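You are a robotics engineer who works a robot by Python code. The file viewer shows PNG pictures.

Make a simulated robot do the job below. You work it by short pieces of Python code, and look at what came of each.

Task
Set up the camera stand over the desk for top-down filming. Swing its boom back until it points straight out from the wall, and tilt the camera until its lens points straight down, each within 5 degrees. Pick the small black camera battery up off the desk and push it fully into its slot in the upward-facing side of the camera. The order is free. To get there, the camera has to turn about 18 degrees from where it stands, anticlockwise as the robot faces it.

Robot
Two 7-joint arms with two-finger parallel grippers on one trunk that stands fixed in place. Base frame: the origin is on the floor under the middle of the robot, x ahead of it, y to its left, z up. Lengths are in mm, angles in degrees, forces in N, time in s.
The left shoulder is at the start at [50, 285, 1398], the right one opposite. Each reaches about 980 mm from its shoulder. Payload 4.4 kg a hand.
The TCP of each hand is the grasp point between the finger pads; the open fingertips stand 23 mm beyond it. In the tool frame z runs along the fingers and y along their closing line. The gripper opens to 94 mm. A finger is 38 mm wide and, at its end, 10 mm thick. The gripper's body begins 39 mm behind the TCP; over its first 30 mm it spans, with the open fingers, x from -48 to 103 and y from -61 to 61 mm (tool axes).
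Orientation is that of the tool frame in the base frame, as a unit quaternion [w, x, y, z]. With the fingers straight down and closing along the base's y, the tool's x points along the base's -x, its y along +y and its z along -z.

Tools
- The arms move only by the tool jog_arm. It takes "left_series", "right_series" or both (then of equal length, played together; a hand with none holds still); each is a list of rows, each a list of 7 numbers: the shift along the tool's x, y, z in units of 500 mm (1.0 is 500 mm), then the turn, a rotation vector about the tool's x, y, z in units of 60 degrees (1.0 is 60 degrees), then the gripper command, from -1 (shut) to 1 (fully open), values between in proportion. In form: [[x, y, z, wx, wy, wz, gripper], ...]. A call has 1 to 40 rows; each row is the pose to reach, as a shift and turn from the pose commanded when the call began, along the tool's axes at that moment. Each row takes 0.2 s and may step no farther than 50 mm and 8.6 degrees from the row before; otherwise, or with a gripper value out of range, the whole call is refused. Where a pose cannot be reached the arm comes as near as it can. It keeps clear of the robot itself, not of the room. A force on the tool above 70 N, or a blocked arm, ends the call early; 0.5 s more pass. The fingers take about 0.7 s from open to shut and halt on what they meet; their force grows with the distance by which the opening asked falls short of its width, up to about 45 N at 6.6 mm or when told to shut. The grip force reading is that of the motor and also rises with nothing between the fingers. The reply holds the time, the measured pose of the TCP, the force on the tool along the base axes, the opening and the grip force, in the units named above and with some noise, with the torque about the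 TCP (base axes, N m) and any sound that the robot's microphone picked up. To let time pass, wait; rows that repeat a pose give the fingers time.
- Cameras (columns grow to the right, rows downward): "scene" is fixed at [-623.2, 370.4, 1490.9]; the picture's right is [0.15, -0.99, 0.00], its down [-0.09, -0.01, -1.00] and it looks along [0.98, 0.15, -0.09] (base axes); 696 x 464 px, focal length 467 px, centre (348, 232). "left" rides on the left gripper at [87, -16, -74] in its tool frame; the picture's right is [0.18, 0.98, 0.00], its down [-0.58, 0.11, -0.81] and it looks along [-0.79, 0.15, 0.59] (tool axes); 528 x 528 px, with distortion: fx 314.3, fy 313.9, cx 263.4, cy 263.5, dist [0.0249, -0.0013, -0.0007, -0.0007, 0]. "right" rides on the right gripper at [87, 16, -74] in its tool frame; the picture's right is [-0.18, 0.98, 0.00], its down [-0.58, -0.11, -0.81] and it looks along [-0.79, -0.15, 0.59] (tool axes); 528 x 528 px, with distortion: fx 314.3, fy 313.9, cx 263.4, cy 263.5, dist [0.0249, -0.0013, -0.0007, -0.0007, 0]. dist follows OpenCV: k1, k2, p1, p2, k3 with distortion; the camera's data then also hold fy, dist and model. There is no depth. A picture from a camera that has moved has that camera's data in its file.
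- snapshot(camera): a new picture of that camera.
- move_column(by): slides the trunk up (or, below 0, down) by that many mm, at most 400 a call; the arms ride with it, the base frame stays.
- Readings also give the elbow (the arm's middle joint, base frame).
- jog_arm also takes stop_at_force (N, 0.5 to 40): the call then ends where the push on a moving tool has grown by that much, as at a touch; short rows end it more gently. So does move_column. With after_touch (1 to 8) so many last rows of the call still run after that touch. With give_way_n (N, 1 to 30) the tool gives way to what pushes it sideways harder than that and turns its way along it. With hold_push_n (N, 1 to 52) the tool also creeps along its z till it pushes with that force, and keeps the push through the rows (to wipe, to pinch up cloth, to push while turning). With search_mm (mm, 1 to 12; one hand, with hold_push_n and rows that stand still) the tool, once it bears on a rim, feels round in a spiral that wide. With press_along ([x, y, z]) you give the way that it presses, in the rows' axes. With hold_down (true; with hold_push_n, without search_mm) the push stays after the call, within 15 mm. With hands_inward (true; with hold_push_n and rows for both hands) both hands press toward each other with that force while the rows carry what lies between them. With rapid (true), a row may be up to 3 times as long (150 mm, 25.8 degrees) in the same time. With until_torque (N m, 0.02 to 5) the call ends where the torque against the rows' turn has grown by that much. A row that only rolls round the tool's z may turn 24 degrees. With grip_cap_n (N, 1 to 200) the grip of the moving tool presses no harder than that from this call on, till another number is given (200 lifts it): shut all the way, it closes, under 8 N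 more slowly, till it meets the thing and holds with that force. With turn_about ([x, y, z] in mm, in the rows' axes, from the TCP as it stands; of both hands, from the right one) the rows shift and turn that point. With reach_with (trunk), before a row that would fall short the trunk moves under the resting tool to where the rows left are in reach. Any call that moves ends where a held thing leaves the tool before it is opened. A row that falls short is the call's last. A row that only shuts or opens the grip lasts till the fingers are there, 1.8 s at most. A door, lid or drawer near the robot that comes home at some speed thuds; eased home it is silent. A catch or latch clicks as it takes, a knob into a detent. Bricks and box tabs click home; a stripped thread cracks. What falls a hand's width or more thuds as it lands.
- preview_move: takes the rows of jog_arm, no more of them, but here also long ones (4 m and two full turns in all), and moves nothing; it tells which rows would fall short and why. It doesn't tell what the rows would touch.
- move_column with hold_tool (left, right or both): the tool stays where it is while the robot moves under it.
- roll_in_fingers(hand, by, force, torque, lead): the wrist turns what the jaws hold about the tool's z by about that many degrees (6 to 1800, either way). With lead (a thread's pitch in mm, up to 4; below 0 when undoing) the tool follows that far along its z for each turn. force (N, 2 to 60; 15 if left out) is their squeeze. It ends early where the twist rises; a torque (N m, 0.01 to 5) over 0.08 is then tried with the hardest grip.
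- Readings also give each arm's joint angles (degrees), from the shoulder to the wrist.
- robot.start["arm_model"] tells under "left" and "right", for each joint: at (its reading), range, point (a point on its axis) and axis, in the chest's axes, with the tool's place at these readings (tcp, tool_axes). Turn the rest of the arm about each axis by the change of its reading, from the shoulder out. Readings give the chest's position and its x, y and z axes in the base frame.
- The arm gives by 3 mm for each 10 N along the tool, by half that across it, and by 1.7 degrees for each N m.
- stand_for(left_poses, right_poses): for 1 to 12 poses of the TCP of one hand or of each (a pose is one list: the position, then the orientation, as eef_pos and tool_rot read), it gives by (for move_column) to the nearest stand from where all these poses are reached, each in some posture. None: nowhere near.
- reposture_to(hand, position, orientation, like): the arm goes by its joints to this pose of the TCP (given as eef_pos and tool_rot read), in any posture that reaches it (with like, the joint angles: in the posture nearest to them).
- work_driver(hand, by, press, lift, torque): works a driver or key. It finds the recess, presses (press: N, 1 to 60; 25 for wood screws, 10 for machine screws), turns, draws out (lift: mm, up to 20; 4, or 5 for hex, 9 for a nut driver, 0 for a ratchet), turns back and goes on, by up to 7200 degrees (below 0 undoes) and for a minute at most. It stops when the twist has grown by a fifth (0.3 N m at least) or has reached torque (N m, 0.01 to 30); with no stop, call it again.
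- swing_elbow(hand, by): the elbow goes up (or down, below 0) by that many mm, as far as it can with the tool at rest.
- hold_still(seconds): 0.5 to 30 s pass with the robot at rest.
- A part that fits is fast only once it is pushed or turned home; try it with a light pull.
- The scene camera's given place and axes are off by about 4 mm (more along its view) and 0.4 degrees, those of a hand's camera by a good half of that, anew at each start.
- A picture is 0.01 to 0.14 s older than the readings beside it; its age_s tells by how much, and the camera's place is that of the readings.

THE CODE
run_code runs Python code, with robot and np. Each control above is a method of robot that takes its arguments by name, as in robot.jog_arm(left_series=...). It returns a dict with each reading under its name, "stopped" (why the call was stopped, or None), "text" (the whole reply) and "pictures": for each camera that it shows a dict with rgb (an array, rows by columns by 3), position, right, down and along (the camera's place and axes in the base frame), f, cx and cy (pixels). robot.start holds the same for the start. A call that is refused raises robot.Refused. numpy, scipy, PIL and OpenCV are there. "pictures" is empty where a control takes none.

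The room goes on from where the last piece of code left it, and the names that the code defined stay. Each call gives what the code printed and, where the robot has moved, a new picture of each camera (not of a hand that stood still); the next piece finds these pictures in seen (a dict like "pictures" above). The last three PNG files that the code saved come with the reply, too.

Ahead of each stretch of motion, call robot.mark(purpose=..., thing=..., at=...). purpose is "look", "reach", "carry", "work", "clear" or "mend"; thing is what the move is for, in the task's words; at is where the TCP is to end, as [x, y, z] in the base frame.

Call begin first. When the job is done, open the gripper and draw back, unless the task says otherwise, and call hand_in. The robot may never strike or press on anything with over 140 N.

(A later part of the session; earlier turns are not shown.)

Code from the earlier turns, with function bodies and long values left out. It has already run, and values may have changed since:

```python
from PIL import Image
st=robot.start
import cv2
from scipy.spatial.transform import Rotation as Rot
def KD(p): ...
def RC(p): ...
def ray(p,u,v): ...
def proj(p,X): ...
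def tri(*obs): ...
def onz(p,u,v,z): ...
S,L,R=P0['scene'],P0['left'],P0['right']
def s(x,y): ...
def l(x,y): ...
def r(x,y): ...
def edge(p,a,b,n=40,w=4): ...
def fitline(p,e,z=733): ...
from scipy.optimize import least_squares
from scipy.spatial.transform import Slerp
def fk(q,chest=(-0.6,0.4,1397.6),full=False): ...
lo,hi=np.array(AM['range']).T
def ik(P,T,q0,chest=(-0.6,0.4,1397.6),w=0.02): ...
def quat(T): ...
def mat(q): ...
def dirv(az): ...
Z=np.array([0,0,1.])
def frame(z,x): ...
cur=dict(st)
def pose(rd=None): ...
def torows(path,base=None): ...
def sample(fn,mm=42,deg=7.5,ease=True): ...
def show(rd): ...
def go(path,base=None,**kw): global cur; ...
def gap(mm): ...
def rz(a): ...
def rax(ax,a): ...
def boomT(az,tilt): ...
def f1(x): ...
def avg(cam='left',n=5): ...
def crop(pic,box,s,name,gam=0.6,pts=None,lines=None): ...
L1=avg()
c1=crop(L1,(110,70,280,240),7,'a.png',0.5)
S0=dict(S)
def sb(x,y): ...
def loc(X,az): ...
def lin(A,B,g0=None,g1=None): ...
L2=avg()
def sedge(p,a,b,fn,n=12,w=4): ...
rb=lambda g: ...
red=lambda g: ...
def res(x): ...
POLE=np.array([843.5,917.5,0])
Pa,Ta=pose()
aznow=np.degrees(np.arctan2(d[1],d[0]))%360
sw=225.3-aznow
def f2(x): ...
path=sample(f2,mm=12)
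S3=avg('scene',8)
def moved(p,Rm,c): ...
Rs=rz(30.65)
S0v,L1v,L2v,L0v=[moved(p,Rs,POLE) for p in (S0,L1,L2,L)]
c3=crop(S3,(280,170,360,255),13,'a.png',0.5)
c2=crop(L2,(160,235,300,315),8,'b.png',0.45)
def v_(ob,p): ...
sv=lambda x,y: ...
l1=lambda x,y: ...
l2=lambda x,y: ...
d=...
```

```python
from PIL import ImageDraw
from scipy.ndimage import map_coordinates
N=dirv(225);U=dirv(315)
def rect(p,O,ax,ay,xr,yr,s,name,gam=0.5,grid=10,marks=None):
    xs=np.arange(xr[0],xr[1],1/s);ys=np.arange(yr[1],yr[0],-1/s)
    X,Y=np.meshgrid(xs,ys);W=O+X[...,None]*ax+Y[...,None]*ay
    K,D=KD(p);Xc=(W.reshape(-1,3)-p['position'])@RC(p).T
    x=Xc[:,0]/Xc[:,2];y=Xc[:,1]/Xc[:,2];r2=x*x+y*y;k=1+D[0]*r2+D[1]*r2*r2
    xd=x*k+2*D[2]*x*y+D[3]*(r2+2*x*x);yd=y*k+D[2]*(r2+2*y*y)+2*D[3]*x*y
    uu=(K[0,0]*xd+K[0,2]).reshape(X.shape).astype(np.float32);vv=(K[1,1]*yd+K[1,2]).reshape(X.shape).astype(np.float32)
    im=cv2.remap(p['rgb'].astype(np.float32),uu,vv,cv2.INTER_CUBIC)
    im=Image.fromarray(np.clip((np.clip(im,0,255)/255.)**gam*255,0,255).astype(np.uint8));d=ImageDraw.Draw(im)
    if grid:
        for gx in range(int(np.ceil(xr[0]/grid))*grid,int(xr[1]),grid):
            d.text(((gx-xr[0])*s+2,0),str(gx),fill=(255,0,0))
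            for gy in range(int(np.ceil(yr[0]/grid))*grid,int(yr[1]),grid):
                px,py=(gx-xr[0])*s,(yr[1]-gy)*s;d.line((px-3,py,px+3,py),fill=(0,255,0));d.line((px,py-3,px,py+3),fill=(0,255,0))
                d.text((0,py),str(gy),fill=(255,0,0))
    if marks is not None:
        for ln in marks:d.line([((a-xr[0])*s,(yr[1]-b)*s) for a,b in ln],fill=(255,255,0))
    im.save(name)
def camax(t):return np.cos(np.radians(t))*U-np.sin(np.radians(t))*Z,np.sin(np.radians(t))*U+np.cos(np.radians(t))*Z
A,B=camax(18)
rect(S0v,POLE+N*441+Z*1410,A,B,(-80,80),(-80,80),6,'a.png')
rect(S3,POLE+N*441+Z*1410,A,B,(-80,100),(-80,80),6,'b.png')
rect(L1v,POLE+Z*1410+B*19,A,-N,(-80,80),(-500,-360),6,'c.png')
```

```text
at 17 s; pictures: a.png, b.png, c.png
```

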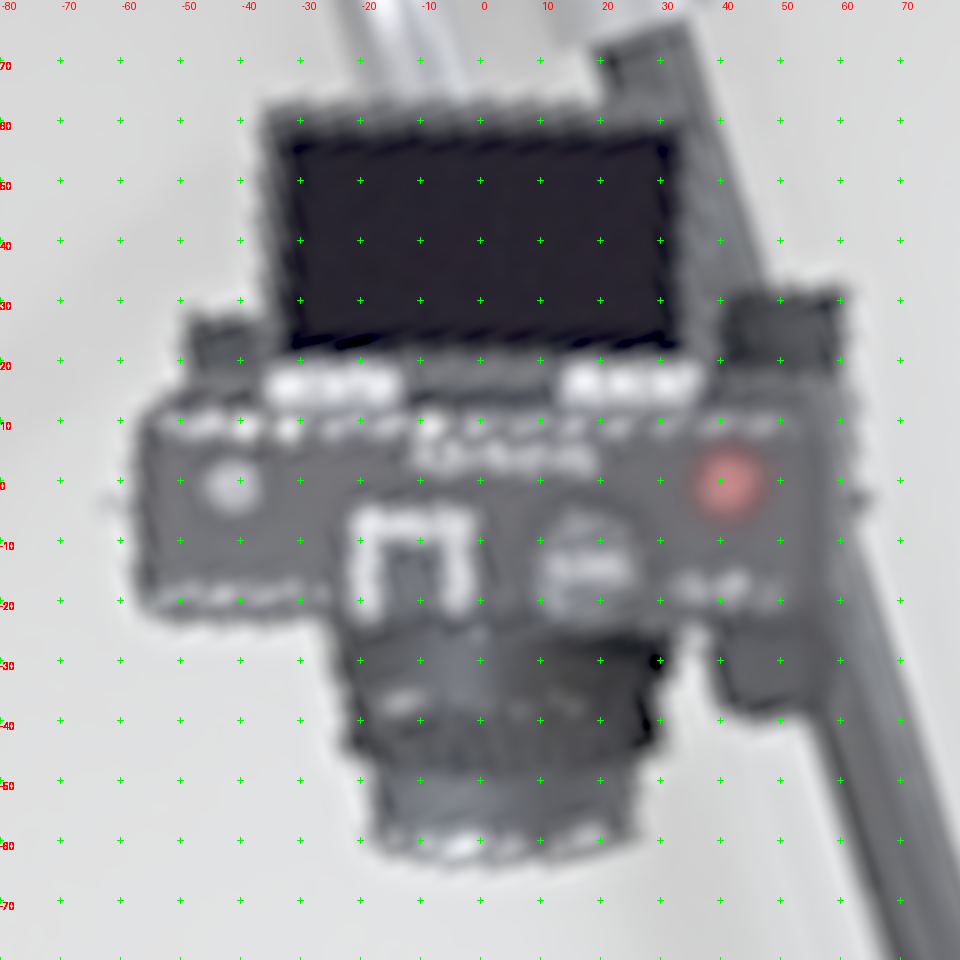

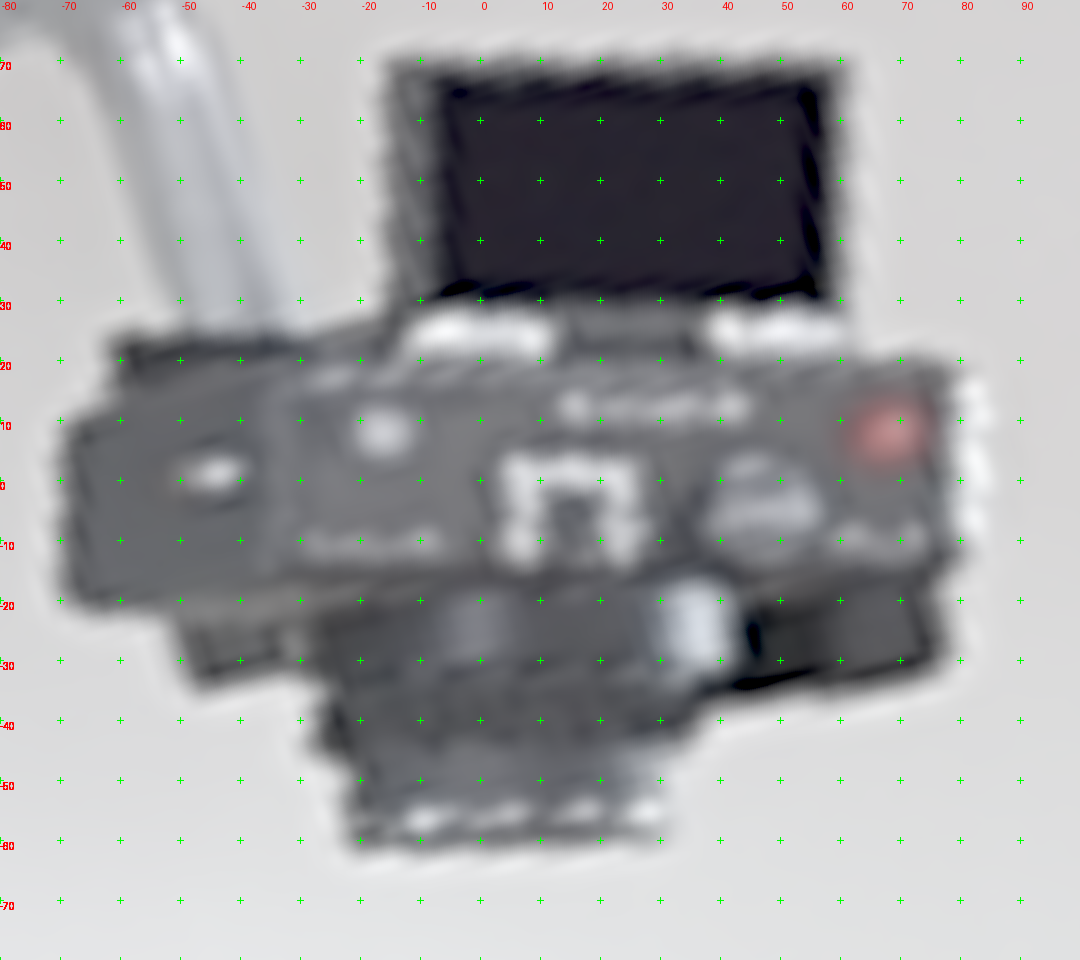

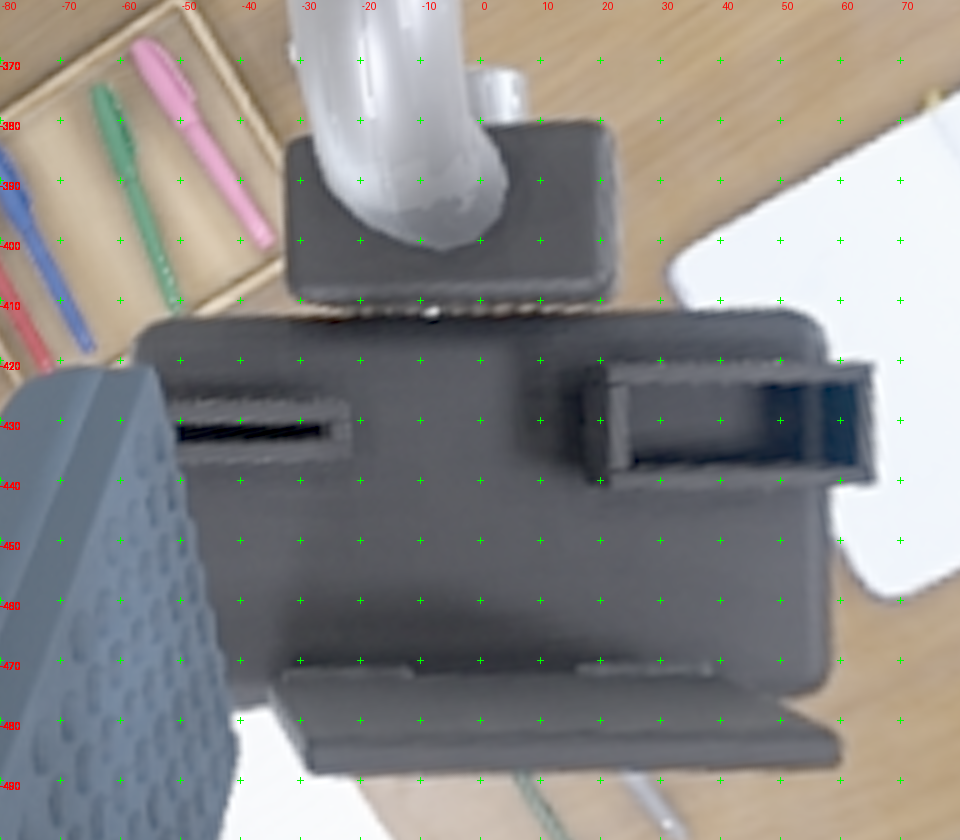

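```python
from scipy.interpolate import PchipInterpolator, CubicSpline
# finger outline in tool coordinates from the hand camera
def totool(p,rd_pose):
    P,T=rd_pose;q=dict(p);q['position']=T.T@(np.array(p['position'])-P)
    for k in('right','down','along'):q[k]=T.T@np.array(p[k])
    return q
Lt=totool(L,pose(st));print(Lt['position'])
for uv in [(398,181),(358,241),(374,316),(426,318)]:
    o,d=ray(Lt,*uv);print(uv,o+d*(47-o[1])/d[1])
def W(r,u,z):return POLE+N*r+U*u+Z*z
def boxpts(x,y,z,st_=8):
    g=[np.linspace(a,b,max(2,int((b-a)/st_)+2)) for a,b in (x,y,z)]
    M=np.stack(np.meshgrid(*g),-1).reshape(-1,3)
    k=np.zeros(len(M),bool)
    for i,(a,b) in enumerate((x,y,z)):k|=(M[:,i]==a)|(M[:,i]==b)
    return M[k]
BODY=np.vstack([boxpts((-48,103),(-61,61),(-69,-39)),boxpts((-50,110),(-55,55),(-120,-69)),boxpts((-55,55),(-55,55),(-220,-120))])
def handpts(g):
    h=(g+1)/2*47
    return np.vstack([BODY,boxpts((-19,19),(h,h+12),(-5,23),4),boxpts((-19,19),(-h-12,-h),(-5,23),4),boxpts((-19,19),(h,h+20),(-39,-5),4),boxpts((-19,19),(-h-20,-h),(-39,-5),4)])
def dbox(Q,lo_,hi_):
    c=(np.array(lo_)+hi_)/2;e=(np.array(hi_)-lo_)/2;d=np.abs(Q-c)-e
    return np.linalg.norm(np.maximum(d,0),axis=1)+np.minimum(d.max(1),0)
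tube=np.array([[r,0,1519] for r in range(0,357,4)]+[[357+35*np.sin(a),0,1484+35*np.cos(a)] for a in np.linspace(0,np.pi/2,15)]+[[392,0,z] for z in range(1484,1440,-4)])
from scipy.spatial import cKDTree
TT=cKDTree(tube)
def clear(P,T,g,tilt):
    X=handpts(g)@T.T+P-POLE;Q=np.c_[X@N,X@U,X[:,2]];A,B=camax(tilt)
    C=np.c_[X@A-1410*A[2],X@N,X@B-1410*B[2]]
    dd,ii=TT.query(Q)
    o={'boom':(dd-np.where(tube[ii,0]<278,13.5,10)).min(),'block':dbox(Q,(380,-25,1380),(410,25,1450)).min(),
       'body':dbox(C,(-57,411,-19),(58,480,17)).min(),'screen':dbox(C,(-36,469,17),(36,478,67)).min(),'lens':dbox(C,(-23,414,-61),(58,470,-19)).min(),
       'card':dbox(C,(-55,426,17),(-21,437,26)).min(),'rim':dbox(C,(18,420,17),(60,441,34)).min()}
    return {k:round(float(v)) for k,v in o.items()}
A,B=camax(18)
PIV=W(0,0,1409)
Pc=PIV+N*466-A*58.5;Tc=frame(-N,A)
def ori(pitch,roll):return boomT(225,pitch)@Rot.from_rotvec([0,0,np.radians(roll)]).as_matrix()
Pa,Ta=pose();la=loc(Pa,225);lc=loc(Pc,225);print(la,lc)
wp=np.array([[*la,22,0],[la[0]+20,0,la[2]+50,22,0],[400,-10,1605,42,35],[525,-35,1550,70,80],[555,-52,1465,86,102],[535,lc[1],lc[2],90,108]])
tt=np.r_[0,np.cumsum(np.linalg.norm(np.diff(wp[:,:3],axis=0),axis=1))];sp=PchipInterpolator(tt/tt[-1],wp)
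def f3(x):
    w=sp(x);return W(*w[:3]),ori(w[3],w[4]),gap(62)
path=[(Pa,Ta,gap(62))]+sample(f3)
tail=sample(lin(path[-1][:2],(Pc,Tc),gap(62)),mm=25)
q=np.array(cur['left_joint angles'])
for P,T,g in path+tail:
    q,e=ik(P,T,q);print(loc(P,225).round(),q.round(),round(e,1),clear(P,T,g,18))
print(len(path),robot.preview_move(left_series=torows(path+tail))['text'])
```

```text
dy': 35, 'screen': 35, 'lens': 46, 'card': 76, 'rim': 92}
[ 536.  -56. 1428.] [  -1.  147.  -25.  140. -164.   74.   38.] 11.2 {'boom': 113, 'block': 103, 'body': 35, 'screen': 35, 'lens': 46, 'card': 76, 'rim': 92}
[ 536.  -56. 1428.] [  -1.  147.  -25.  140. -164.   74.   38.] 11.2 {'boom': 113, 'block': 103, 'body': 35, 'screen': 35, 'lens': 46, 'card': 76, 'rim': 92}
[ 536.  -56. 1428.] [  -1.  147.  -25.  140. -164.   74.   38.] 11.2 {'boom': 113, 'block': 103, 'body': 35, 'screen': 35, 'lens': 46, 'card': 76, 'rim': 92}
[ 536.  -56. 1428.] [  -1.  147.  -25.  140. -164.   74.   38.] 11.3 {'boom': 113, 'block': 103, 'body': 35, 'screen': 35, 'lens': 46, 'card': 76, 'rim': 92}
[ 536.  -56. 1428.] [  -1.  147.  -25.  140. -164.   74.   38.] 11.3 {'boom': 113, 'block': 103, 'body': 35, 'screen': 35, 'lens': 46, 'card': 76, 'rim': 92}
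[ 536.  -56. 1428.] [  -1.  147.  -25.  140. -164.   74.   38.] 11.3 {'boom': 113, 'block': 103, 'body': 35, 'screen': 35, 'lens': 46, 'card': 76, 'rim': 92}
[ 536.  -56. 1428.] [  -1.  147.  -25.  140. -164.   74.   38.] 11.3 {'boom': 113, 'block': 103, 'body': 35, 'screen': 35, 'lens': 46, 'card': 76, 'rim': 92}
[ 535.  -56. 1428.] [  -1.  147.  -25.  140. -164.   74.   38.] 11.4 {'boom': 113, 'block': 103, 'body': 35, 'screen': 35, 'lens': 46, 'card': 76, 'rim': 92}
[ 535.  -56. 1428.] [  -1.  147.  -25.  140. -164.   74.   38.] 11.4 {'boom': 113, 'block': 102, 'body': 35, 'screen': 35, 'lens': 45, 'card': 76, 'rim': 92}
[ 535.  -56. 1428.] [  -1.  147.  -25.  140. -164.   74.   38.] 11.4 {'boom': 113, 'block': 102, 'body': 35, 'screen': 35, 'lens': 45, 'card': 76, 'rim': 92}
[ 535.  -56. 1428.] [  -1.  147.  -25.  140. -164.   74.   38.] 11.5 {'boom': 113, 'block': 102, 'body': 35, 'screen': 35, 'lens': 45, 'card': 75, 'rim': 92}
[ 535.  -56. 1427.] [  -1.  147.  -25.  140. -164.   74.   38.] 11.5 {'boom': 113, 'block': 102, 'body': 35, 'screen': 34, 'lens': 45, 'card': 75, 'rim': 92}
[ 535.  -56. 1427.] [  -1.  147.  -25.  140. -164.   74.   38.] 11.5 {'boom': 113, 'block': 102, 'body': 35, 'screen': 34, 'lens': 45, 'card': 75, 'rim': 91}
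[ 535.  -56. 1427.] [  -1.  147.  -25.  140. -164.   74.   38.] 11.6 {'boom': 113, 'block': 102, 'body': 35, 'screen': 34, 'lens': 45, 'card': 75, 'rim': 91}
[ 535.  -56. 1427.] [  -1.  147.  -25.  140. -164.   74.   38.] 11.6 {'boom': 113, 'block': 102, 'body': 35, 'screen': 34, 'lens': 45, 'card': 75, 'rim': 91}
[ 535.  -56. 1427.] [  -1.  147.  -25.  140. -164.   74.   38.] 11.6 {'boom': 113, 'block': 102, 'body': 35, 'screen': 34, 'lens': 45, 'card': 75, 'rim': 91}
[ 535.  -56. 1427.] [  -1.  147.  -25.  140. -164.   74.   38.] 11.6 {'boom': 113, 'block': 102, 'body': 35, 'screen': 34, 'lens': 45, 'card': 75, 'rim': 91}
[ 535.  -56. 1427.] [  -1.  147.  -25.  140. -164.   74.   38.] 11.7 {'boom': 113, 'block': 102, 'body': 35, 'screen': 34, 'lens': 45, 'card': 75, 'rim': 91}
[ 535.  -56. 1427.] [  -1.  147.  -25.  140. -164.   74.   38.] 11.7 {'boom': 113, 'block': 102, 'body': 35, 'screen': 34, 'lens': 45, 'card': 75, 'rim': 91}
[ 535.  -56. 1427.] [  -1.  147.  -25.  140. -164.   74.   38.] 11.7 {'boom': 113, 'block': 102, 'body': 35, 'screen': 34, 'lens': 45, 'card': 75, 'rim': 91}
[ 535.  -56. 1427.] [  -1.  147.  -25.  140. -164.   74.   38.] 11.8 {'boom': 112, 'block': 102, 'body': 35, 'screen': 34, 'lens': 45, 'card': 75, 'rim': 91}
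[ 535.  -56. 1427.] [  -1.  147.  -25.  140. -164.   74.   38.] 11.8 {'boom': 112, 'block': 102, 'body': 35, 'screen': 34, 'lens': 45, 'card': 75, 'rim': 91}
[ 535.  -56. 1427.] [  10.   61.   24.  137. -160.  105.  120.] 0.0 {'boom': 91, 'block': 77, 'body': 11, 'screen': 13, 'lens': 52, 'card': 46, 'rim': 78}
[ 534.  -56. 1427.] [  11.   60.   24.  136. -160.  105.  121.] 0.0 {'boom': 100, 'block': 89, 'body': 21, 'screen': 21, 'lens': 54, 'card': 60, 'rim': 80}
[ 532.  -56. 1427.] [  12.   58.   25.  136. -160.  104.  124.] 0.0 {'boom': 98, 'block': 87, 'body': 19, 'screen': 19, 'lens': 54, 'card': 58, 'rim': 81}
[ 529.  -56. 1427.] [  13.   55.   25.  136. -161.  103.  128.] 0.0 {'boom': 97, 'block': 84, 'body': 17, 'screen': 19, 'lens': 51, 'card': 56, 'rim': 83}
[ 526.  -56. 1427.] [  15.   52.   26.  136. -162.  102.  131.] 0.0 {'boom': 95, 'block': 82, 'body': 14, 'screen': 20, 'lens': 47, 'card': 53, 'rim': 85}
[ 523.  -56. 1427.] [  16.   49.   27.  136. -163.  101.  135.] 0.0 {'boom': 94, 'block': 80, 'body': 12, 'screen': 21, 'lens': 43, 'card': 51, 'rim': 86}
[ 520.  -56. 1427.] [  17.   46.   28.  135. -164.  100.  139.] 0.0 {'boom': 94, 'block': 79, 'body': 11, 'screen': 23, 'lens': 40, 'card': 48, 'rim': 86}
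[ 518.  -56. 1427.] [  18.   44.   29.  135. -164.   99.  144.] 0.0 {'boom': 94, 'block': 78, 'body': 11, 'screen': 26, 'lens': 36, 'card': 46, 'rim': 81}
[ 515.  -56. 1427.] [  18.   43.   29.  135. -164.   97.  151.] 0.0 {'boom': 95, 'block': 77, 'body': 12, 'screen': 29, 'lens': 33, 'card': 45, 'rim': 75}
[ 512.  -56. 1427.] [  17.   42.   30.  135. -164.   95.  157.] 0.0 {'boom': 95, 'block': 77, 'body': 14, 'screen': 29, 'lens': 30, 'card': 44, 'rim': 71}
[ 509.  -56. 1427.] [  17.   42.   30.  135. -164.   93.  164.] 0.0 {'boom': 95, 'block': 76, 'body': 15, 'screen': 23, 'lens': 27, 'card': 43, 'rim': 66}
[ 506.  -56. 1427.] [  16.   42.   31.  134. -164.   90.  172.] 0.0 {'boom': 93, 'block': 76, 'body': 11, 'screen': 17, 'lens': 24, 'card': 42, 'rim': 61}
[ 503.  -56. 1427.] [  18.   37.   33.  134. -164.   90.  172.] 10.1 {'boom': 88, 'block': 76, 'body': 7, 'screen': 11, 'lens': 21, 'card': 42, 'rim': 57}
[ 501.  -56. 1427.] [  21.   32.   36.  134. -164.   89.  172.] 20.8 {'boom': 84, 'block': 73, 'body': 3, 'screen': 5, 'lens': 18, 'card': 42, 'rim': 54}
[ 498.  -56. 1427.] [  24.   27.   39.  133. -164.   87.  172.] 31.1 {'boom': 80, 'block': 70, 'body': 0, 'screen': 2, 'lens': 15, 'card': 43, 'rim': 52}
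[ 495.  -56. 1427.] [  27.   22.   42.  133. -164.   86.  172.] 40.7 {'boom': 76, 'block': 66, 'body': -3, 'screen': -2, 'lens': 13, 'card': 39, 'rim': 50}
[ 492.  -56. 1427.] [  29.   17.   45.  133. -164.   84.  172.] 49.7 {'boom': 73, 'block': 62, 'body': -5, 'screen': -4, 'lens': 14, 'card': 35, 'rim': 48}
[ 489.  -56. 1427.] [  33.   12.   48.  133. -164.   82.  172.] 57.9 {'boom': 69, 'block': 58, 'body': -8, 'screen': -4, 'lens': 17, 'card': 32, 'rim': 45}
[ 486.  -56. 1427.] [  36.    7.   51.  132. -164.   79.  172.] 65.1 {'boom': 67, 'block': 55, 'body': -11, 'screen': -4, 'lens': 22, 'card': 29, 'rim': 41}
[ 483.  -56. 1427.] [  39.    2.   54.  132. -164.   77.  172.] 71.2 {'boom': 64, 'block': 52, 'body': -9, 'screen': -4, 'lens': 27, 'card': 25, 'rim': 39}
[ 481.  -56. 1427.] [  43.   -3.   58.  132. -164.   74.  172.] 76.2 {'boom': 61, 'block': 50, 'body': -5, 'screen': -4, 'lens': 31, 'card': 22, 'rim': 39}
[ 478.  -56. 1427.] [  48.   -8.   62.  131. -164.   71.  172.] 79.9 {'boom': 57, 'block': 47, 'body': -1, 'screen': -4, 'lens': 32, 'card': 19, 'rim': 40}
[ 475.  -56. 1427.] [  53.  -12.   66.  131. -164.   68.  172.] 82.4 {'boom': 54, 'block': 44, 'body': 3, 'screen': -3, 'lens': 28, 'card': 16, 'rim': 43}
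[ 472.  -56. 1427.] [ 157.    7.  147.  130. -164.   62.   56.] 39.2 {'boom': 51, 'block': 40, 'body': 7, 'screen': -3, 'lens': 24, 'card': 13, 'rim': 46}
[ 469.  -56. 1427.] [ 158.    8.  147.  130. -164.   62.   62.] 31.2 {'boom': 48, 'block': 37, 'body': 10, 'screen': -3, 'lens': 20, 'card': 10, 'rim': 51}
[ 467.  -56. 1427.] [ 158.    9.  147.  129. -164.   62.   67.] 25.2 {'boom': 47, 'block': 34, 'body': 12, 'screen': 1, 'lens': 17, 'card': 8, 'rim': 55}
[ 466.  -56. 1427.] [ 158.    9.  147.  129. -164.   62.   69.] 22.3 {'boom': 47, 'block': 33, 'body': 13, 'screen': 3, 'lens': 16, 'card': 7, 'rim': 57}
Traceback (most recent call last):
  File "code18", line 50, in <module>
    print(len(path),robot.preview_move(left_series=torows(path+tail))['text'])
                    ~~~~~~~~~~~~~~~~~~^^^^^^^^^^^^^^^^^^^^^^^^^^^^^^^
Refused: the rows must be a list of 1 to 40 entries
at 17 s; pictures: none, as the robot has not moved
```

```python
print(Lt['position'])
for uv in [(398,181),(358,241),(374,316),(426,318)]:
    o,d=ray(Lt,*uv);print(uv,o+d*(47-o[1])/d[1])
def ori(pitch,roll):
    c_,s_=np.cos(np.radians(pitch)),np.sin(np.radians(pitch))
    return frame(-Z*c_-N*s_,-N*c_+Z*s_)@Rot.from_rotvec([0,0,np.radians(roll)]).as_matrix()
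print(np.abs(ori(90,108)-Tc).max())
path=[(Pa,Ta,gap(62))]+sample(f3)
tail=sample(lin(path[-1][:2],(Pc,Tc),gap(62)),mm=25)
q=np.array(cur['left_joint angles'])
for P,T,g in (path+tail)[:45]:
    q,e=ik(P,T,q);c_=clear(P,T,g,18);k=min(c_,key=c_.get);print(loc(P,225).round(),q.round(),round(e,1),k,c_[k])
print(len(path),robot.preview_move(left_series=torows(path+tail))['text'])
```

```text
[ 88.4 -17.1 -72.9]
(398, 181) [21.27 47.   22.64]
(358, 241) [-14.22  47.    22.69]
(374, 316) [-15.29  47.   -15.57]
(426, 318) [ 12.13  47.   -29.79]
1.1102230246251565e-16
[ 248.    0. 1522.] [-36. 139.   9.  50. -48.  72.  27.] 0.0 boom 11
[ 251.    0. 1535.] [-35. 140.  10.  49. -48.  73.  27.] 0.0 boom 17
[ 262.    0. 1564.] [-33. 141.  10.  48. -48.  76.  27.] 0.0 boom 22
[ 293.   -1. 1585.] [-26. 141.   8.  57. -51.  74.  27.] 0.0 boom 37
[ 318.   -3. 1593.] [-19. 140.   6.  65. -55.  70.  26.] 0.0 boom 39
[ 340.   -4. 1598.] [-14. 140.   4.  73. -59.  67.  24.] 0.0 boom 40
[ 361.   -6. 1602.] [ -9. 140.   2.  79. -63.  65.  22.] 0.0 boom 41
[ 381.   -8. 1604.] [ -5. 141.   1.  85. -68.  62.  21.] 0.0 boom 45
[ 401.  -10. 1605.] [ -1. 141.  -1.  91. -72.  60.  19.] 0.0 boom 53
[ 421.  -13. 1603.] [  3. 142.  -3.  96. -77.  57.  18.] 0.0 boom 61
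[ 441.  -16. 1598.] [  6. 143.  -5. 102. -82.  55.  17.] 0.0 screen 68
[ 460.  -19. 1592.] [  9. 144.  -7. 107. -88.  53.  17.] 0.0 screen 57
[ 478.  -23. 1584.] [ 12. 145.  -9. 113. -94.  51.  18.] 0.0 screen 48
[ 495.  -26. 1575.] [  14.  146.  -11.  118. -101.   50.   19.] 0.0 screen 44
[ 510.  -30. 1564.] [  16.  147.  -13.  122. -109.   50.   20.] 0.0 screen 43
[ 523.  -34. 1553.] [  17.  147.  -14.  127. -117.   51.   22.] 0.0 screen 44
[ 533.  -38. 1538.] [  17.  147.  -16.  131. -127.   53.   24.] 0.0 screen 45
[ 543.  -43. 1518.] [  17.  146.  -18.  135. -137.   57.   26.] 0.0 screen 50
[ 551.  -48. 1493.] [  15.  144.  -21.  139. -147.   63.   28.] 0.0 body 54
[ 555.  -52. 1464.] [  12.  143.  -23.  142. -157.   70.   29.] 0.0 body 54
[ 544.  -55. 1438.] [   4.  144.  -25.  141. -164.   73.   34.] 3.1 body 41
[ 535.  -56. 1427.] [  -1.  147.  -25.  140. -164.   74.   38.] 11.8 screen 34
[ 527.  -56. 1427.] [  -2.  147.  -24.  139. -164.   74.   38.] 12.7 screen 27
[ 511.  -56. 1427.] [  -3.  147.  -24.  136. -164.   72.   38.] 14.6 screen 11
[ 490.  -56. 1427.] [  -5.  147.  -24.  133. -164.   70.   39.] 16.9 screen 3
[ 474.  -56. 1427.] [  -6.  147.  -24.  130. -164.   68.   39.] 18.5 screen 3
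[ 466.  -56. 1427.] [  -7.  147.  -24.  129. -164.   68.   39.] 19.2 screen 3
22 left hand would fall short: row 22, 23, 24, 25, 26, 27 (row 22: joint 2, 5 at its end (1 is at the shoulder); short by 11.0 mm and 1.0 degrees; another posture of the arm reaches the last pose; with reach_with the robot looks for a place from which the rows are in reach)
at 17 s; pictures: scene
```

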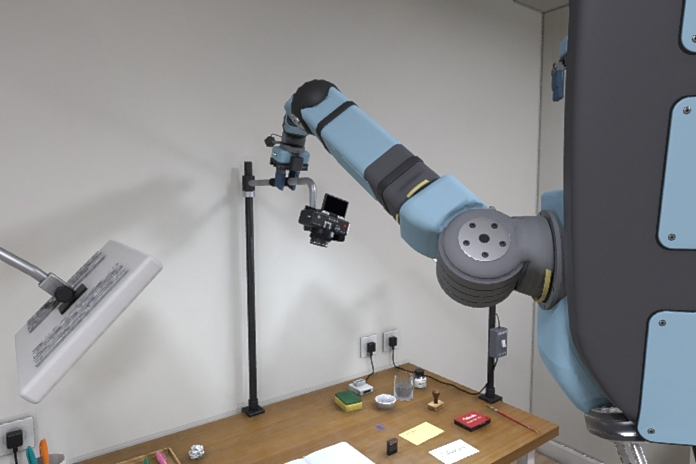

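```python
def campose(phi,tilt,along=6,lat=-8):
    A,B=camax(tilt);c_,s_=np.cos(np.radians(phi)),np.sin(np.radians(phi))
    d=A*s_-N*c_;la_=A*c_+N*s_
    return PIV+N*475-A*57+d*along+la_*lat,frame(d,la_)
def mkpath(phi,along,lat):
    Pc,Tc=campose(phi,18,along,lat);Pp=Pc-Tc[:,2]*55;lp=loc(Pp,225);lq=loc(Pc-Tc[:,2]*75+Z*35,225)
    wp=np.array([[*la,0],[la[0]+20,0,la[2]+50,0],[385,-35,1595,.3],[490,-85,1550,.72],[*lq,.95],[*lp,1]])
    tt=np.r_[0,np.cumsum(np.linalg.norm(np.diff(wp[:,:3],axis=0),axis=1))];sp=PchipInterpolator(tt/tt[-1],wp)
    sl=Slerp([0,1],Rot.from_matrix([Ta,Tc]))
    def f(x):
        w=sp(x);return W(*w[:3]),sl(np.clip(w[3],0,1)).as_matrix(),gap(62)
    path=[(Pa,Ta,gap(62))]+sample(f)
    tail=sample(lin(path[-1][:2],(Pc,Tc),gap(62)),mm=25)+[(*campose(phi,t,along,lat),gap(36)) for t in (12,6,0,-4)]
    return path,tail
for phi,al,lt in((30,6,-8),(40,3,-11)):
    path,tail=mkpath(phi,al,lt)
    q=np.array(cur['left_joint angles'])
    for i,(P,T,g) in enumerate((path+tail)[:45]):
        q,e=ik(P,T,q);c_=clear(P,T,g,18);k=min(c_,key=c_.get)
        if i%2==0 or i>len(path)-2:print(loc(P,225).round(),q.round(),round(e,1),k,c_[k],loc(fk(q,full=True)[2][3],225).round())
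    print(phi,len(path),robot.preview_move(left_series=torows(path+tail))['text'])
```

```text
[ 248.    0. 1522.] [-36. 139.   9.  50. -48.  72.  27.] 0.0 boom 11 [ 673. -164. 1647.]
[ 261.    0. 1564.] [-33. 141.  10.  48. -48.  76.  27.] 0.0 boom 22 [ 684. -163. 1661.]
[ 314.  -10. 1587.] [-20. 141.   4.  66. -56.  70.  26.] 0.0 boom 29 [ 731. -209. 1699.]
[ 352.  -23. 1593.] [-10. 142.  -0.  79. -66.  64.  23.] 0.0 boom 24 [ 770. -245. 1718.]
[ 386.  -36. 1595.] [ -1. 142.  -5.  91. -75.  59.  20.] 0.0 boom 34 [ 806. -277. 1729.]
[ 417.  -50. 1590.] [  6. 143. -10. 101. -86.  53.  18.] 0.0 boom 47 [ 840. -307. 1732.]
[ 445.  -64. 1579.] [ 14. 143. -15. 110. -98.  46.  15.] 0.0 boom 62 [ 870. -337. 1727.]
[ 470.  -77. 1565.] [  21.  143.  -21.  118. -112.   41.   14.] 0.0 screen 50 [ 894. -368. 1713.]
[ 493.  -86. 1547.] [  28.  141.  -27.  125. -127.   37.   11.] 0.0 screen 49 [ 909. -402. 1688.]
[ 516.  -91. 1518.] [  36.  137.  -35.  131. -144.   34.    7.] 0.0 body 45 [ 915. -438. 1650.]
[ 531.  -94. 1473.] [  45.  132.  -47.  135. -162.   30.    2.] 0.0 body 47 [ 911. -471. 1599.]
[ 513.  -84. 1436.] [  56.  122.  -58.  133. -164.   30.  -12.] 0.0 body 25 [ 871. -492. 1524.]
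[ 508.  -81. 1435.] [  56.  121.  -57.  132. -164.   31.  -12.] 0.0 body 20 [ 865. -490. 1522.]
[ 497.  -75. 1433.] [  55.  120.  -56.  131. -164.   31.  -13.] 0.0 body 13 [ 851. -486. 1518.]
[ 482.  -67. 1431.] [  53.  117.  -55.  129. -164.   31.  -14.] 0.0 screen 6 [ 834. -480. 1511.]
[ 471.  -61. 1429.] [  52.  115.  -54.  127. -164.   32.  -15.] 0.0 screen 4 [ 821. -475. 1506.]
[ 466.  -58. 1428.] [  52.  114.  -54.  126. -164.   32.  -15.] 0.0 screen 4 [ 815. -473. 1504.]
[ 466.  -60. 1422.] [  71.  111.  -69.  126. -164.   33.  -17.] 0.0 body -5 [ 811. -483. 1446.]
[ 466.  -61. 1415.] [  97.  109.  -91.  127. -164.   34.  -20.] 0.0 body -10 [ 809. -484. 1383.]
[ 466.  -61. 1409.] [ 121.  112. -111.  127. -164.   34.  -24.] 0.0 body -13 [ 808. -476. 1321.]
[ 466.  -61. 1405.] [ 134.  114. -121.  127. -164.   34.  -26.] 0.0 body -15 [ 809. -466. 1281.]
30 23 every row is in reach
[ 248.    0. 1522.] [-36. 139.   9.  50. -48.  72.  27.] 0.0 boom 11 [ 673. -164. 1647.]
[ 261.    0. 1563.] [-33. 141.  10.  48. -48.  75.  27.] 0.0 boom 21 [ 684. -163. 1661.]
[ 312.  -10. 1587.] [-20. 141.   5.  65. -56.  70.  26.] 0.0 boom 29 [ 730. -211. 1697.]
[ 348.  -22. 1593.] [-10. 141.   0.  78. -65.  64.  23.] 0.0 boom 26 [ 766. -250. 1714.]
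[ 381.  -34. 1595.] [ -1. 141.  -4.  90. -74.  58.  19.] 0.0 boom 32 [ 800. -285. 1721.]
[ 412.  -46. 1591.] [  7. 141.  -9. 100. -84.  51.  16.] 0.0 boom 47 [ 832. -319. 1720.]
[ 440.  -59. 1582.] [ 15. 140. -14. 109. -94.  45.  12.] 0.0 boom 61 [ 860. -351. 1712.]
[ 465.  -71. 1569.] [  22.  140.  -20.  116. -106.   38.    8.] 0.0 screen 52 [ 884. -383. 1697.]
[ 486.  -83. 1554.] [  30.  138.  -27.  122. -118.   32.    3.] 0.0 screen 47 [ 903. -414. 1674.]
[ 504.  -94. 1532.] [  38.  137.  -35.  126. -130.   25.   -3.] 0.0 body 52 [ 918. -444. 1643.]
[ 519. -104. 1499.] [  46.  134.  -46.  129. -142.   18.  -10.] 0.0 body 51 [ 926. -472. 1603.]
[ 515.  -99. 1451.] [  54.  128.  -57.  129. -155.   13.  -17.] 0.0 body 36 [ 902. -492. 1549.]
[ 508.  -94. 1440.] [  55.  126.  -58.  129. -157.   13.  -18.] 0.0 body 28 [ 889. -493. 1538.]
[ 503.  -90. 1438.] [  55.  125.  -58.  128. -157.   14.  -18.] 0.0 body 23 [ 882. -491. 1536.]
[ 493.  -82. 1436.] [  54.  123.  -57.  127. -157.   15.  -18.] 0.0 body 14 [ 868. -487. 1533.]
[ 480.  -72. 1432.] [  52.  120.  -55.  125. -157.   16.  -19.] 0.0 screen 10 [ 849. -481. 1527.]
[ 470.  -64. 1430.] [  50.  118.  -54.  124. -157.   16.  -19.] 0.0 screen 4 [ 836. -477. 1523.]
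[ 466.  -60. 1429.] [  50.  117.  -53.  123. -157.   17.  -19.] 0.0 screen 4 [ 830. -474. 1521.]
[ 466.  -62. 1422.] [  61.  114.  -63.  123. -164.   17.  -14.] 0.0 body -5 [ 827. -484. 1483.]
[ 466.  -63. 1416.] [  79.  112.  -78.  124. -164.   17.  -15.] 0.0 body -10 [ 824. -491. 1429.]
[ 466.  -63. 1409.] [ 100.  112.  -95.  124. -164.   18.  -17.] 0.0 body -13 [ 823. -491. 1373.]
[ 466.  -63. 1405.] [ 113.  113. -106.  124. -164.   18.  -19.] 0.0 body -15 [ 823. -487. 1336.]
40 24 every row is in reach
at 17 s; pictures: scene
```

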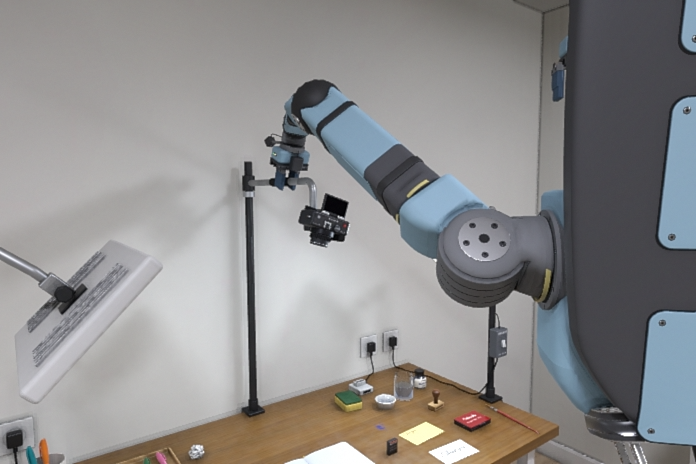

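```python
def family(P,T,q0,chest):
    out=[]
    q=np.array(q0,float)
    for j3 in (30,10,-10,-30,-50,-70,-90,-110):
        def f(qq):
            p,t=fk(qq,chest);return np.r_[p-P,Rot.from_matrix(t@T.T).as_rotvec()*400,(qq[2]-j3)*2,0.005*(qq-q)]
        r_=least_squares(f,q);q=r_.x;out.append(q.copy())
    return out
for dz in (0,-170):
  ch=(0,0,1397.6+dz)
  for phi in (30,45,60,90):
    print('dz',dz,'phi',phi)
    F=[family(*campose(phi,t),[0,130,20,125,-130,40,0],ch) for t in (18,0)]
    for a,b in zip(*F):
        ok=lambda q:'ok' if np.all((q>lo)&(q<hi)) else '--'
        if ok(a)=='ok' or ok(b)=='ok':print('  ',a.round(),ok(a),b.round(),ok(b))
```

```text
dz 0 phi 30
   [  12.   43.   38.  126. -143.   73.  -96.] ok [   2.   41.   40.  127. -144.   56.  -79.] ok
   [  12.   45.   35.  126. -145.   72.  -92.] ok [   3.   43.   37.  126. -148.   55.  -74.] ok
   [  12.   48.   31.  125. -147.   71.  -87.] ok [   3.   46.   33.  126. -151.   54.  -69.] ok
   [  12.   53.   26.  124. -149.   69.  -80.] ok [   3.   50.   29.  125. -156.   53.  -62.] ok
   [  46.  116.  -50.  126. -168.   31.   -8.] -- [   3.   57.   23.  124. -162.   52.  -50.] ok
   [  75.  110.  -70.  126. -154.   36.  -32.] ok [  65.  112.  -70.  127. -187.   32.   15.] --
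   [ 102.  108.  -90.  126. -148.   40.  -45.] ok [  92.  110.  -90.  127. -176.   32.   -4.] --
   [ 128.  110. -110.  126. -144.   45.  -56.] ok [ 120.  112. -110.  127. -165.   34.  -23.] --
dz 0 phi 45
   [  14.   43.   41.  121. -124.   76. -105.] ok [   3.   42.   43.  122. -120.   54.  -96.] ok
   [  14.   45.   38.  120. -125.   74. -103.] ok [   3.   43.   41.  121. -122.   52.  -93.] ok
   [  14.   48.   35.  120. -127.   72. -100.] ok [   3.   45.   38.  121. -125.   50.  -90.] ok
   [  14.   51.   31.  119. -128.   70.  -96.] ok [   3.   48.   35.  120. -127.   47.  -85.] ok
   [  15.   57.   25.  117. -128.   66.  -90.] ok [   3.   52.   31.  119. -131.   44.  -80.] ok
   [  76.  111.  -70.  121. -121.   20.  -63.] ok [   3.   60.   23.  117. -139.   38.  -66.] ok
   [ 104.  109.  -90.  121. -116.   29.  -75.] ok [  92.  111.  -90.  122. -167.   11.  -13.] --
   [ 131.  111. -110.  121. -114.   38.  -82.] ok [ 121.  113. -110.  122. -131.   17.  -55.] ok
dz 0 phi 60
   [  15.   46.   42.  115. -107.   80. -112.] ok [   2.   44.   44.  115.  -97.   56. -112.] ok
   [  15.   48.   39.  114. -107.   77. -111.] ok [   2.   46.   42.  115.  -97.   54. -111.] ok
   [  15.   51.   36.  113. -107.   75. -109.] ok [   3.   48.   39.  114.  -97.   51. -110.] ok
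   [  15.   54.   32.  111. -106.   71. -107.] ok [   3.   50.   36.  113.  -98.   48. -108.] ok
   [  16.   61.   25.  109. -104.   65. -104.] ok [   3.   54.   32.  111.  -98.   43. -107.] ok
   [  77.  110.  -70.  115.  -62.   22. -120.] ok [   3.   62.   25.  108.  -95.   34. -104.] ok
   [ 105.  109.  -90.  115.  -75.   31. -112.] ok [  92.  111.  -90.  116.  -13.   10. -166.] ok
   [ 133.  110. -110.  115.  -83.   40. -109.] ok [ 122.  113. -110.  116.  -59.   18. -127.] ok
dz 0 phi 90
   [  14.   56.   37.  100. -253.  -86.   55.] -- [   2.   54.   40.  101.  -57.   69. -136.] ok
   [  14.   60.   33.   98. -250.  -83.   53.] -- [   2.   57.   36.   99.  -55.   66. -139.] ok
   [  14.   66.   26.   95. -245.  -78.   50.] -- [   2.   61.   32.   96.  -50.   63. -143.] ok
   [  14.  124.  -37.  100. -155.  -53.  -15.] ok [   2.  126.  -40.  101.   55.   67. -220.] --
   [ 129.  103. -110.  101. -221.  -59.   37.] -- [ 119.  106. -110.  101.  -14.   49. -167.] ok
dz -170 phi 30
   [  21.   73.   30.  117. -129.   74.  -78.] ok [  34.   51.   31.  120. -140.   79.  -80.] ok
   [  40.   63.   20.  116. -135.   84.  -86.] ok [  35.   54.   27.  119. -140.   77.  -76.] ok
   [  40.  117.  -20.  116. -120.   37.  -47.] ok [  35.   61.   21.  118. -140.   74.  -68.] ok
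   [  58.  107.  -30.  117. -120.   46.  -57.] ok [  35.  129.  -31.  120. -166.   23.   19.] --
   [  85.   99.  -50.  117. -122.   55.  -63.] ok [  76.  106.  -50.  120. -135.   39.  -33.] ok
   [ 108.   97.  -70.  117. -123.   58.  -66.] ok [ 101.  102.  -70.  120. -133.   44.  -41.] ok
   [ 130.   97.  -90.  117. -123.   60.  -68.] ok [ 124.  101.  -90.  120. -133.   48.  -46.] ok
   [ 152.   97. -110.  117. -124.   63.  -70.] ok [ 148.  102. -110.  120. -132.   52.  -51.] ok
dz -170 phi 45
   [  27.   70.   30.  112. -112.   75.  -91.] ok [  35.   50.   34.  116. -122.   77.  -89.] ok
   [  41.   63.   22.  111. -118.   84.  -94.] ok [  35.   53.   31.  115. -122.   74.  -86.] ok
   [ 41. 117. -22. 111. -86.  28. -80.] ok [  35.   58.   26.  113. -122.   71.  -82.] ok
   [ 56. 110. -30. 112. -91.  35. -81.] ok [  35.  130.  -34.  116. -232.    7.   84.] --
   [ 85. 101. -50. 112. -98.  48. -82.] ok [  73.  109.  -50.  116. -107.   22.  -59.] ok
   [ 109.   98.  -70.  112. -100.   52.  -83.] ok [ 100.  104.  -70.  116. -107.   31.  -65.] ok
   [ 131.   98.  -90.  112. -102.   56.  -84.] ok [ 125.  103.  -90.  116. -108.   37.  -68.] ok
   [ 154.   98. -110.  112. -103.   59.  -85.] ok [ 149.  104. -110.  116. -109.   43.  -71.] ok
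dz -170 phi 60
   [  27.   72.   30.  106.  -94.   75. -100.] ok [  34.   52.   35.  110. -103.   76.  -98.] ok
   [  41.   66.   22.  104. -100.   83. -100.] ok [  34.   56.   32.  108. -103.   72.  -97.] ok
   [  41.  114.  -22.  104.  -50.   34. -116.] ok [  35.   60.   27.  106. -101.   68.  -95.] ok
   [  56.  108.  -30.  106.  -61.   39. -110.] ok [  34.  127.  -35.  110.   46.   20. -196.] --
   [  85.  100.  -50.  106.  -73.   49. -103.] ok [  71.  109.  -50.  110.  -49.   21. -116.] ok
   [ 109.   98.  -70.  106.  -77.   53. -102.] ok [  99.  104.  -70.  110.  -66.   28. -104.] ok
   [ 131.   97.  -90.  106.  -80.   56. -101.] ok [ 124.  103.  -90.  110.  -74.   34. -100.] ok
   [ 154.   98. -110.  106.  -82.   59. -101.] ok [ 149.  104. -110.  110.  -79.   40.  -97.] ok
dz -170 phi 90
   [  64.   94.  -30.   91. -219.  -68.   50.] -- [  30.  118.  -30.   96. -156.  -54.    0.] ok
at 17 s; pictures: none, as the robot has not moved
```

```python
def pushT(phi,pitch):
    h=-N*np.cos(np.radians(phi))+U*np.sin(np.radians(phi));c_,s_=np.cos(np.radians(pitch)),np.sin(np.radians(pitch))
    return frame(-Z*c_+h*s_,h*c_+Z*s_)
TIP=np.array([-18.5,0,23.])
def pushP(T,tilt,a=-46,r=453,b=17.5):
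    A,B=camax(tilt);return PIV+N*r+A*a+B*b-T@TIP
for phi in (45,60,75):
  for pitch in (40,50,60):
    T=pushT(phi,pitch);out=[]
    for t in (18,0,-3):
        c_=clear(pushP(T,t),T,-1,t);out.append((c_['screen'],c_['card'],c_['boom'],c_['block']))
    q,e=ik(pushP(T,0),T,np.array([15,125,-15,105,-70,50,0.]))
    print(phi,pitch,out,q.round(),round(e,1),loc(fk(q,full=True)[2][3],225).round())
```

```text
45 40 [(7, 0, 32, 20), (-1, 0, 37, 17), (-2, 0, 38, 17)] [ 22. 122. -21. 108. -65.  45.   7.] 0.0 [ 798. -414. 1605.]
45 50 [(7, 1, 36, 26), (-1, 2, 42, 22), (-2, 2, 42, 22)] [ 28. 123. -28. 112. -68.  33.   8.] 0.0 [ 817. -429. 1601.]
45 60 [(7, 3, 42, 31), (0, 4, 47, 28), (-2, 4, 48, 28)] [ 30. 125. -35. 116. -72.  19.  10.] 0.0 [ 834. -435. 1606.]
60 40 [(7, 1, 31, 23), (0, 0, 35, 18), (-2, 0, 34, 18)] [ 27. 115. -21. 104. -59.  53. -13.] 0.0 [ 778. -429. 1556.]
60 50 [(7, 2, 35, 26), (0, 2, 40, 22), (-1, 2, 40, 22)] [ 36. 115. -31. 107. -56.  43. -17.] 0.0 [ 795. -447. 1542.]
60 60 [(7, 3, 40, 30), (5, 3, 45, 27), (2, 3, 45, 27)] [ 45. 115. -40. 110. -52.  33. -22.] 0.0 [ 809. -462. 1524.]
75 40 [(7, 2, 32, 27), (-1, 1, 26, 24), (-2, 1, 25, 24)] [ 29. 108. -19. 100. -53.  63. -30.] 0.0 [ 757. -430. 1518.]
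75 50 [(7, 3, 37, 29), (2, 3, 40, 26), (0, 2, 41, 25)] [ 39. 109. -31. 102. -46.  54. -36.] 0.0 [ 774. -446. 1508.]
75 60 [(7, 3, 40, 30), (6, 3, 44, 29), (6, 3, 45, 28)] [ 49. 110. -42. 103. -38.  45. -44.] 0.0 [ 788. -459. 1494.]
at 17 s; pictures: none, as the robot has not moved
```

```python
Tp=pushT(75,60);Pp0=pushP(Tp,18,-48,454);Ppre=Pp0+Z*28
Pa,Ta=pose();la=loc(Pa,225);lp=loc(Ppre,225);print(lp)
wp=np.array([[*la,0,22,gap(62)],[la[0]+18,0,la[2]+48,0,22,gap(62)],[345,-45,1578,28,36,gap(45)],[430,-72,1540,60,53,-.8],[*lp,75,60,-1]])
tt=np.r_[0,np.cumsum(np.linalg.norm(np.diff(wp[:,:3],axis=0),axis=1))];sp=PchipInterpolator(tt/tt[-1],wp)
def f4(x):
    w=sp(x);return W(*w[:3]),pushT(w[3],w[4]),float(np.clip(w[5],-1,1))
path=[(Pa,Ta,gap(62))]+sample(f4)
tail=[(pushP(Tp,t,-48,454),Tp,-1) for t in (18,9,0,-5)]
q=np.array(cur['left_joint angles'])
for P,T,g in (path+tail)[:45]:
    q,e=ik(P,T,q);c_=clear(P,T,g,18);k=min(c_,key=c_.get);print(loc(P,225).round(),round(g,2),q.round(),round(e,1),k,c_[k])
print(len(path),robot.preview_move(left_series=torows(path+tail))['text'])
```

```text
[ 456.76  -50.55 1496.  ]
[ 248.    0. 1522.] 0.32 [-36. 139.   9.  50. -48.  72.  27.] 0.0 boom 11
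[ 250.    0. 1535.] 0.32 [-35. 140.  10.  49. -48.  73.  27.] 0.0 boom 17
[ 260.    0. 1563.] 0.32 [-33. 141.  10.  48. -48.  76.  27.] 0.0 boom 21
[ 286.   -8. 1574.] 0.27 [-26. 139.   8.  57. -51.  72.  26.] 0.0 boom 23
[ 303.  -20. 1576.] 0.19 [-19. 136.   7.  65. -54.  68.  23.] 0.0 boom 19
[ 318.  -30. 1577.] 0.11 [-13. 133.   6.  71. -57.  65.  19.] 0.0 boom 19
[ 334.  -40. 1578.] 0.02 [ -7. 130.   5.  76. -59.  62.  15.] 0.0 boom 20
[ 351.  -47. 1578.] -0.08 [ -1. 126.   4.  81. -61.  61.  11.] 0.0 boom 25
[ 368.  -54. 1574.] -0.22 [  5. 122.   2.  85. -62.  59.   6.] 0.0 boom 34
[ 386.  -61. 1568.] -0.38 [ 13. 118.  -1.  89. -64.  58.   1.] 0.0 boom 41
[ 403.  -67. 1559.] -0.55 [ 21. 113.  -6.  93. -64.  58.  -4.] 0.0 boom 48
[ 419.  -71. 1549.] -0.7 [ 31. 110. -13.  96. -62.  57. -10.] 0.0 boom 53
[ 433.  -72. 1537.] -0.82 [ 40. 109. -21.  98. -57.  56. -18.] 0.0 boom 55
[ 445.  -66. 1521.] -0.92 [ 47. 108. -29. 100. -51.  54. -27.] 0.0 screen 40
[ 453.  -56. 1504.] -0.98 [ 50. 107. -34. 101. -47.  52. -33.] 0.0 screen 23
[ 457.  -51. 1496.] -1.0 [ 52. 106. -36. 101. -45.  52. -36.] 0.0 screen 14
[ 457.  -51. 1468.] -1 [ 53. 107. -41. 103. -43.  48. -39.] 0.0 body -2
[ 457.  -55. 1461.] -1 [ 54. 108. -43. 103. -42.  48. -41.] 0.0 body -8
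[ 457.  -58. 1454.] -1 [ 54. 108. -45. 103. -41.  47. -42.] 0.0 body -10
[ 457.  -60. 1450.] -1 [ 54. 108. -46. 104. -41.  47. -43.] 0.0 body -11
16 every row is in reach
at 17 s; pictures: scene
```

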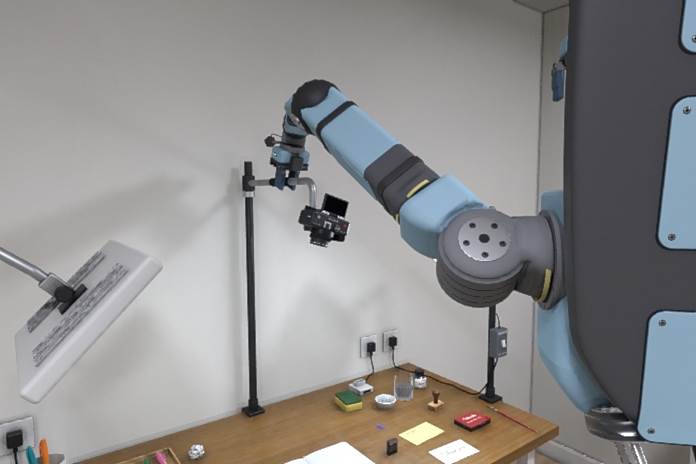

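```python
base=(Pa,boomT(225.3,22))
path[0]=(base[0],base[1],gap(62))
robot.mark(purpose="clear",thing="boom of the camera stand",at=path[2][0].tolist())
rows=torows(path,base)
rd=robot.jog_arm(left_series=rows[:1]);cur=rd;show(rd)
robot.mark(purpose="reach",thing="camera",at=Ppre.tolist())
rd=go(path[1:])
L4=avg();pose4=pose();print(loc(pose4[0],225),np.degrees(Rot.from_matrix(pose4[1].T@Tp).as_rotvec()))
```

```text
{'stopped': None, 'time_s': 18.5, 'left_eef_pos': [668.3, 742.2, 1521.5], 'left_tool_rot': [-0.074, 0.908, 0.373, 0.177], 'left_wrist_force': [-0.3, -0.1, 1.2], 'left_mean force': [-0.35, -0.05, -0.36], 'left_torque': [0.03, -0.04, 0.01], 'left_finger_gap': 62.0, 'left_gripper_force': 0.1, 'left_joint angles': [-35.3, 139.2, 9.2, 50.2, -48.3, 71.4, 27.2], 'left_elbow': [253.4, 556.6, 1647.8], "left joints allow a turn about the tool's z of": [200.0, -150.0], 'chest position': [0.5, -0.1, 1397.6]}
["left joints allow a turn about the tool's z of: [200.0, -150.0]"]
{'stopped': None, 'time_s': 22.0, 'left_eef_pos': [485.1, 628.1, 1497.9], 'left_tool_rot': [0.126, 0.837, -0.219, 0.486], 'left_wrist_force': [0.1, 0.0, -0.3], 'left_torque': [0.03, -0.02, 0.01], 'left_finger_gap': 0.0, 'left_gripper_force': 29.4, 'left_joint angles': [56.6, 104.6, -39.0, 101.9, -48.7, 52.6, -32.8], 'left_elbow': [-25.1, 693.6, 1465.1], "left joints allow a turn about the tool's z of": [140.0, -270.0], 'chest position': [0.4, 0.0, 1398.0]}
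["left joints allow a turn about the tool's z of: [140.0, -270.0]"]
[ 458.06  -48.79 1497.9 ] [-0.7  -0.25  0.27]
at 22 s; pictures: scene, left
```

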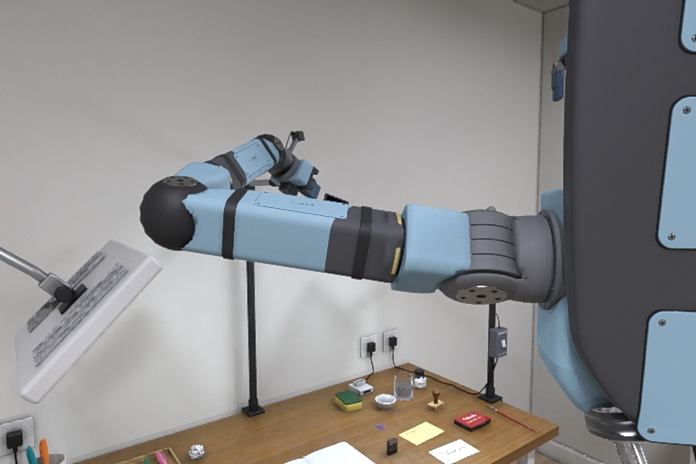

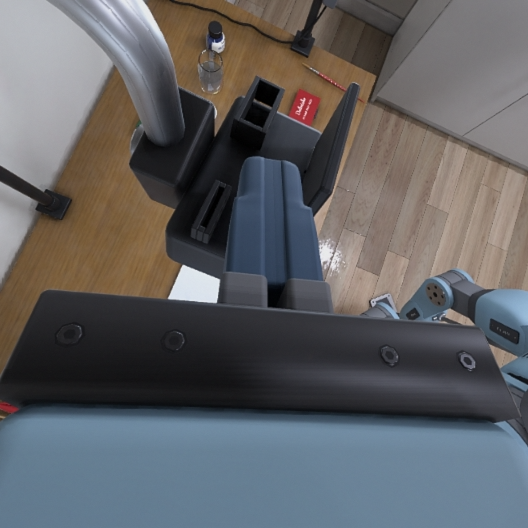

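```python
def CW(a,r,b,t,piv=None):
    A,B=camax(t);return (PIV if piv is None else piv)+N*r+A*a+B*b
def boxl(x,y,z,t):
    ls=[]
    for zz in z: ls.append([CW(a,r,zz,t) for a,r in((x[0],y[0]),(x[1],y[0]),(x[1],y[1]),(x[0],y[1]),(x[0],y[0]))])
    for a in x:
        for r in y: ls.append([CW(a,r,z[0],t),CW(a,r,z[1],t)])
    return ls
def model(t):return boxl((-57,58),(411,475),(-19,17),t)+boxl((-36,36),(470,477),(17,66),t)+boxl((18,60),(420,440),(17,34),t)+boxl((-55,-21),(426,437),(17,26),t)
c4=crop(L4,(120,60,380,300),5,'a.png',0.5)
crop(L4,(120,60,380,300),5,'b.png',0.5,lines=model(18))
```

```text
at 22 s; pictures: a.png, b.png
```

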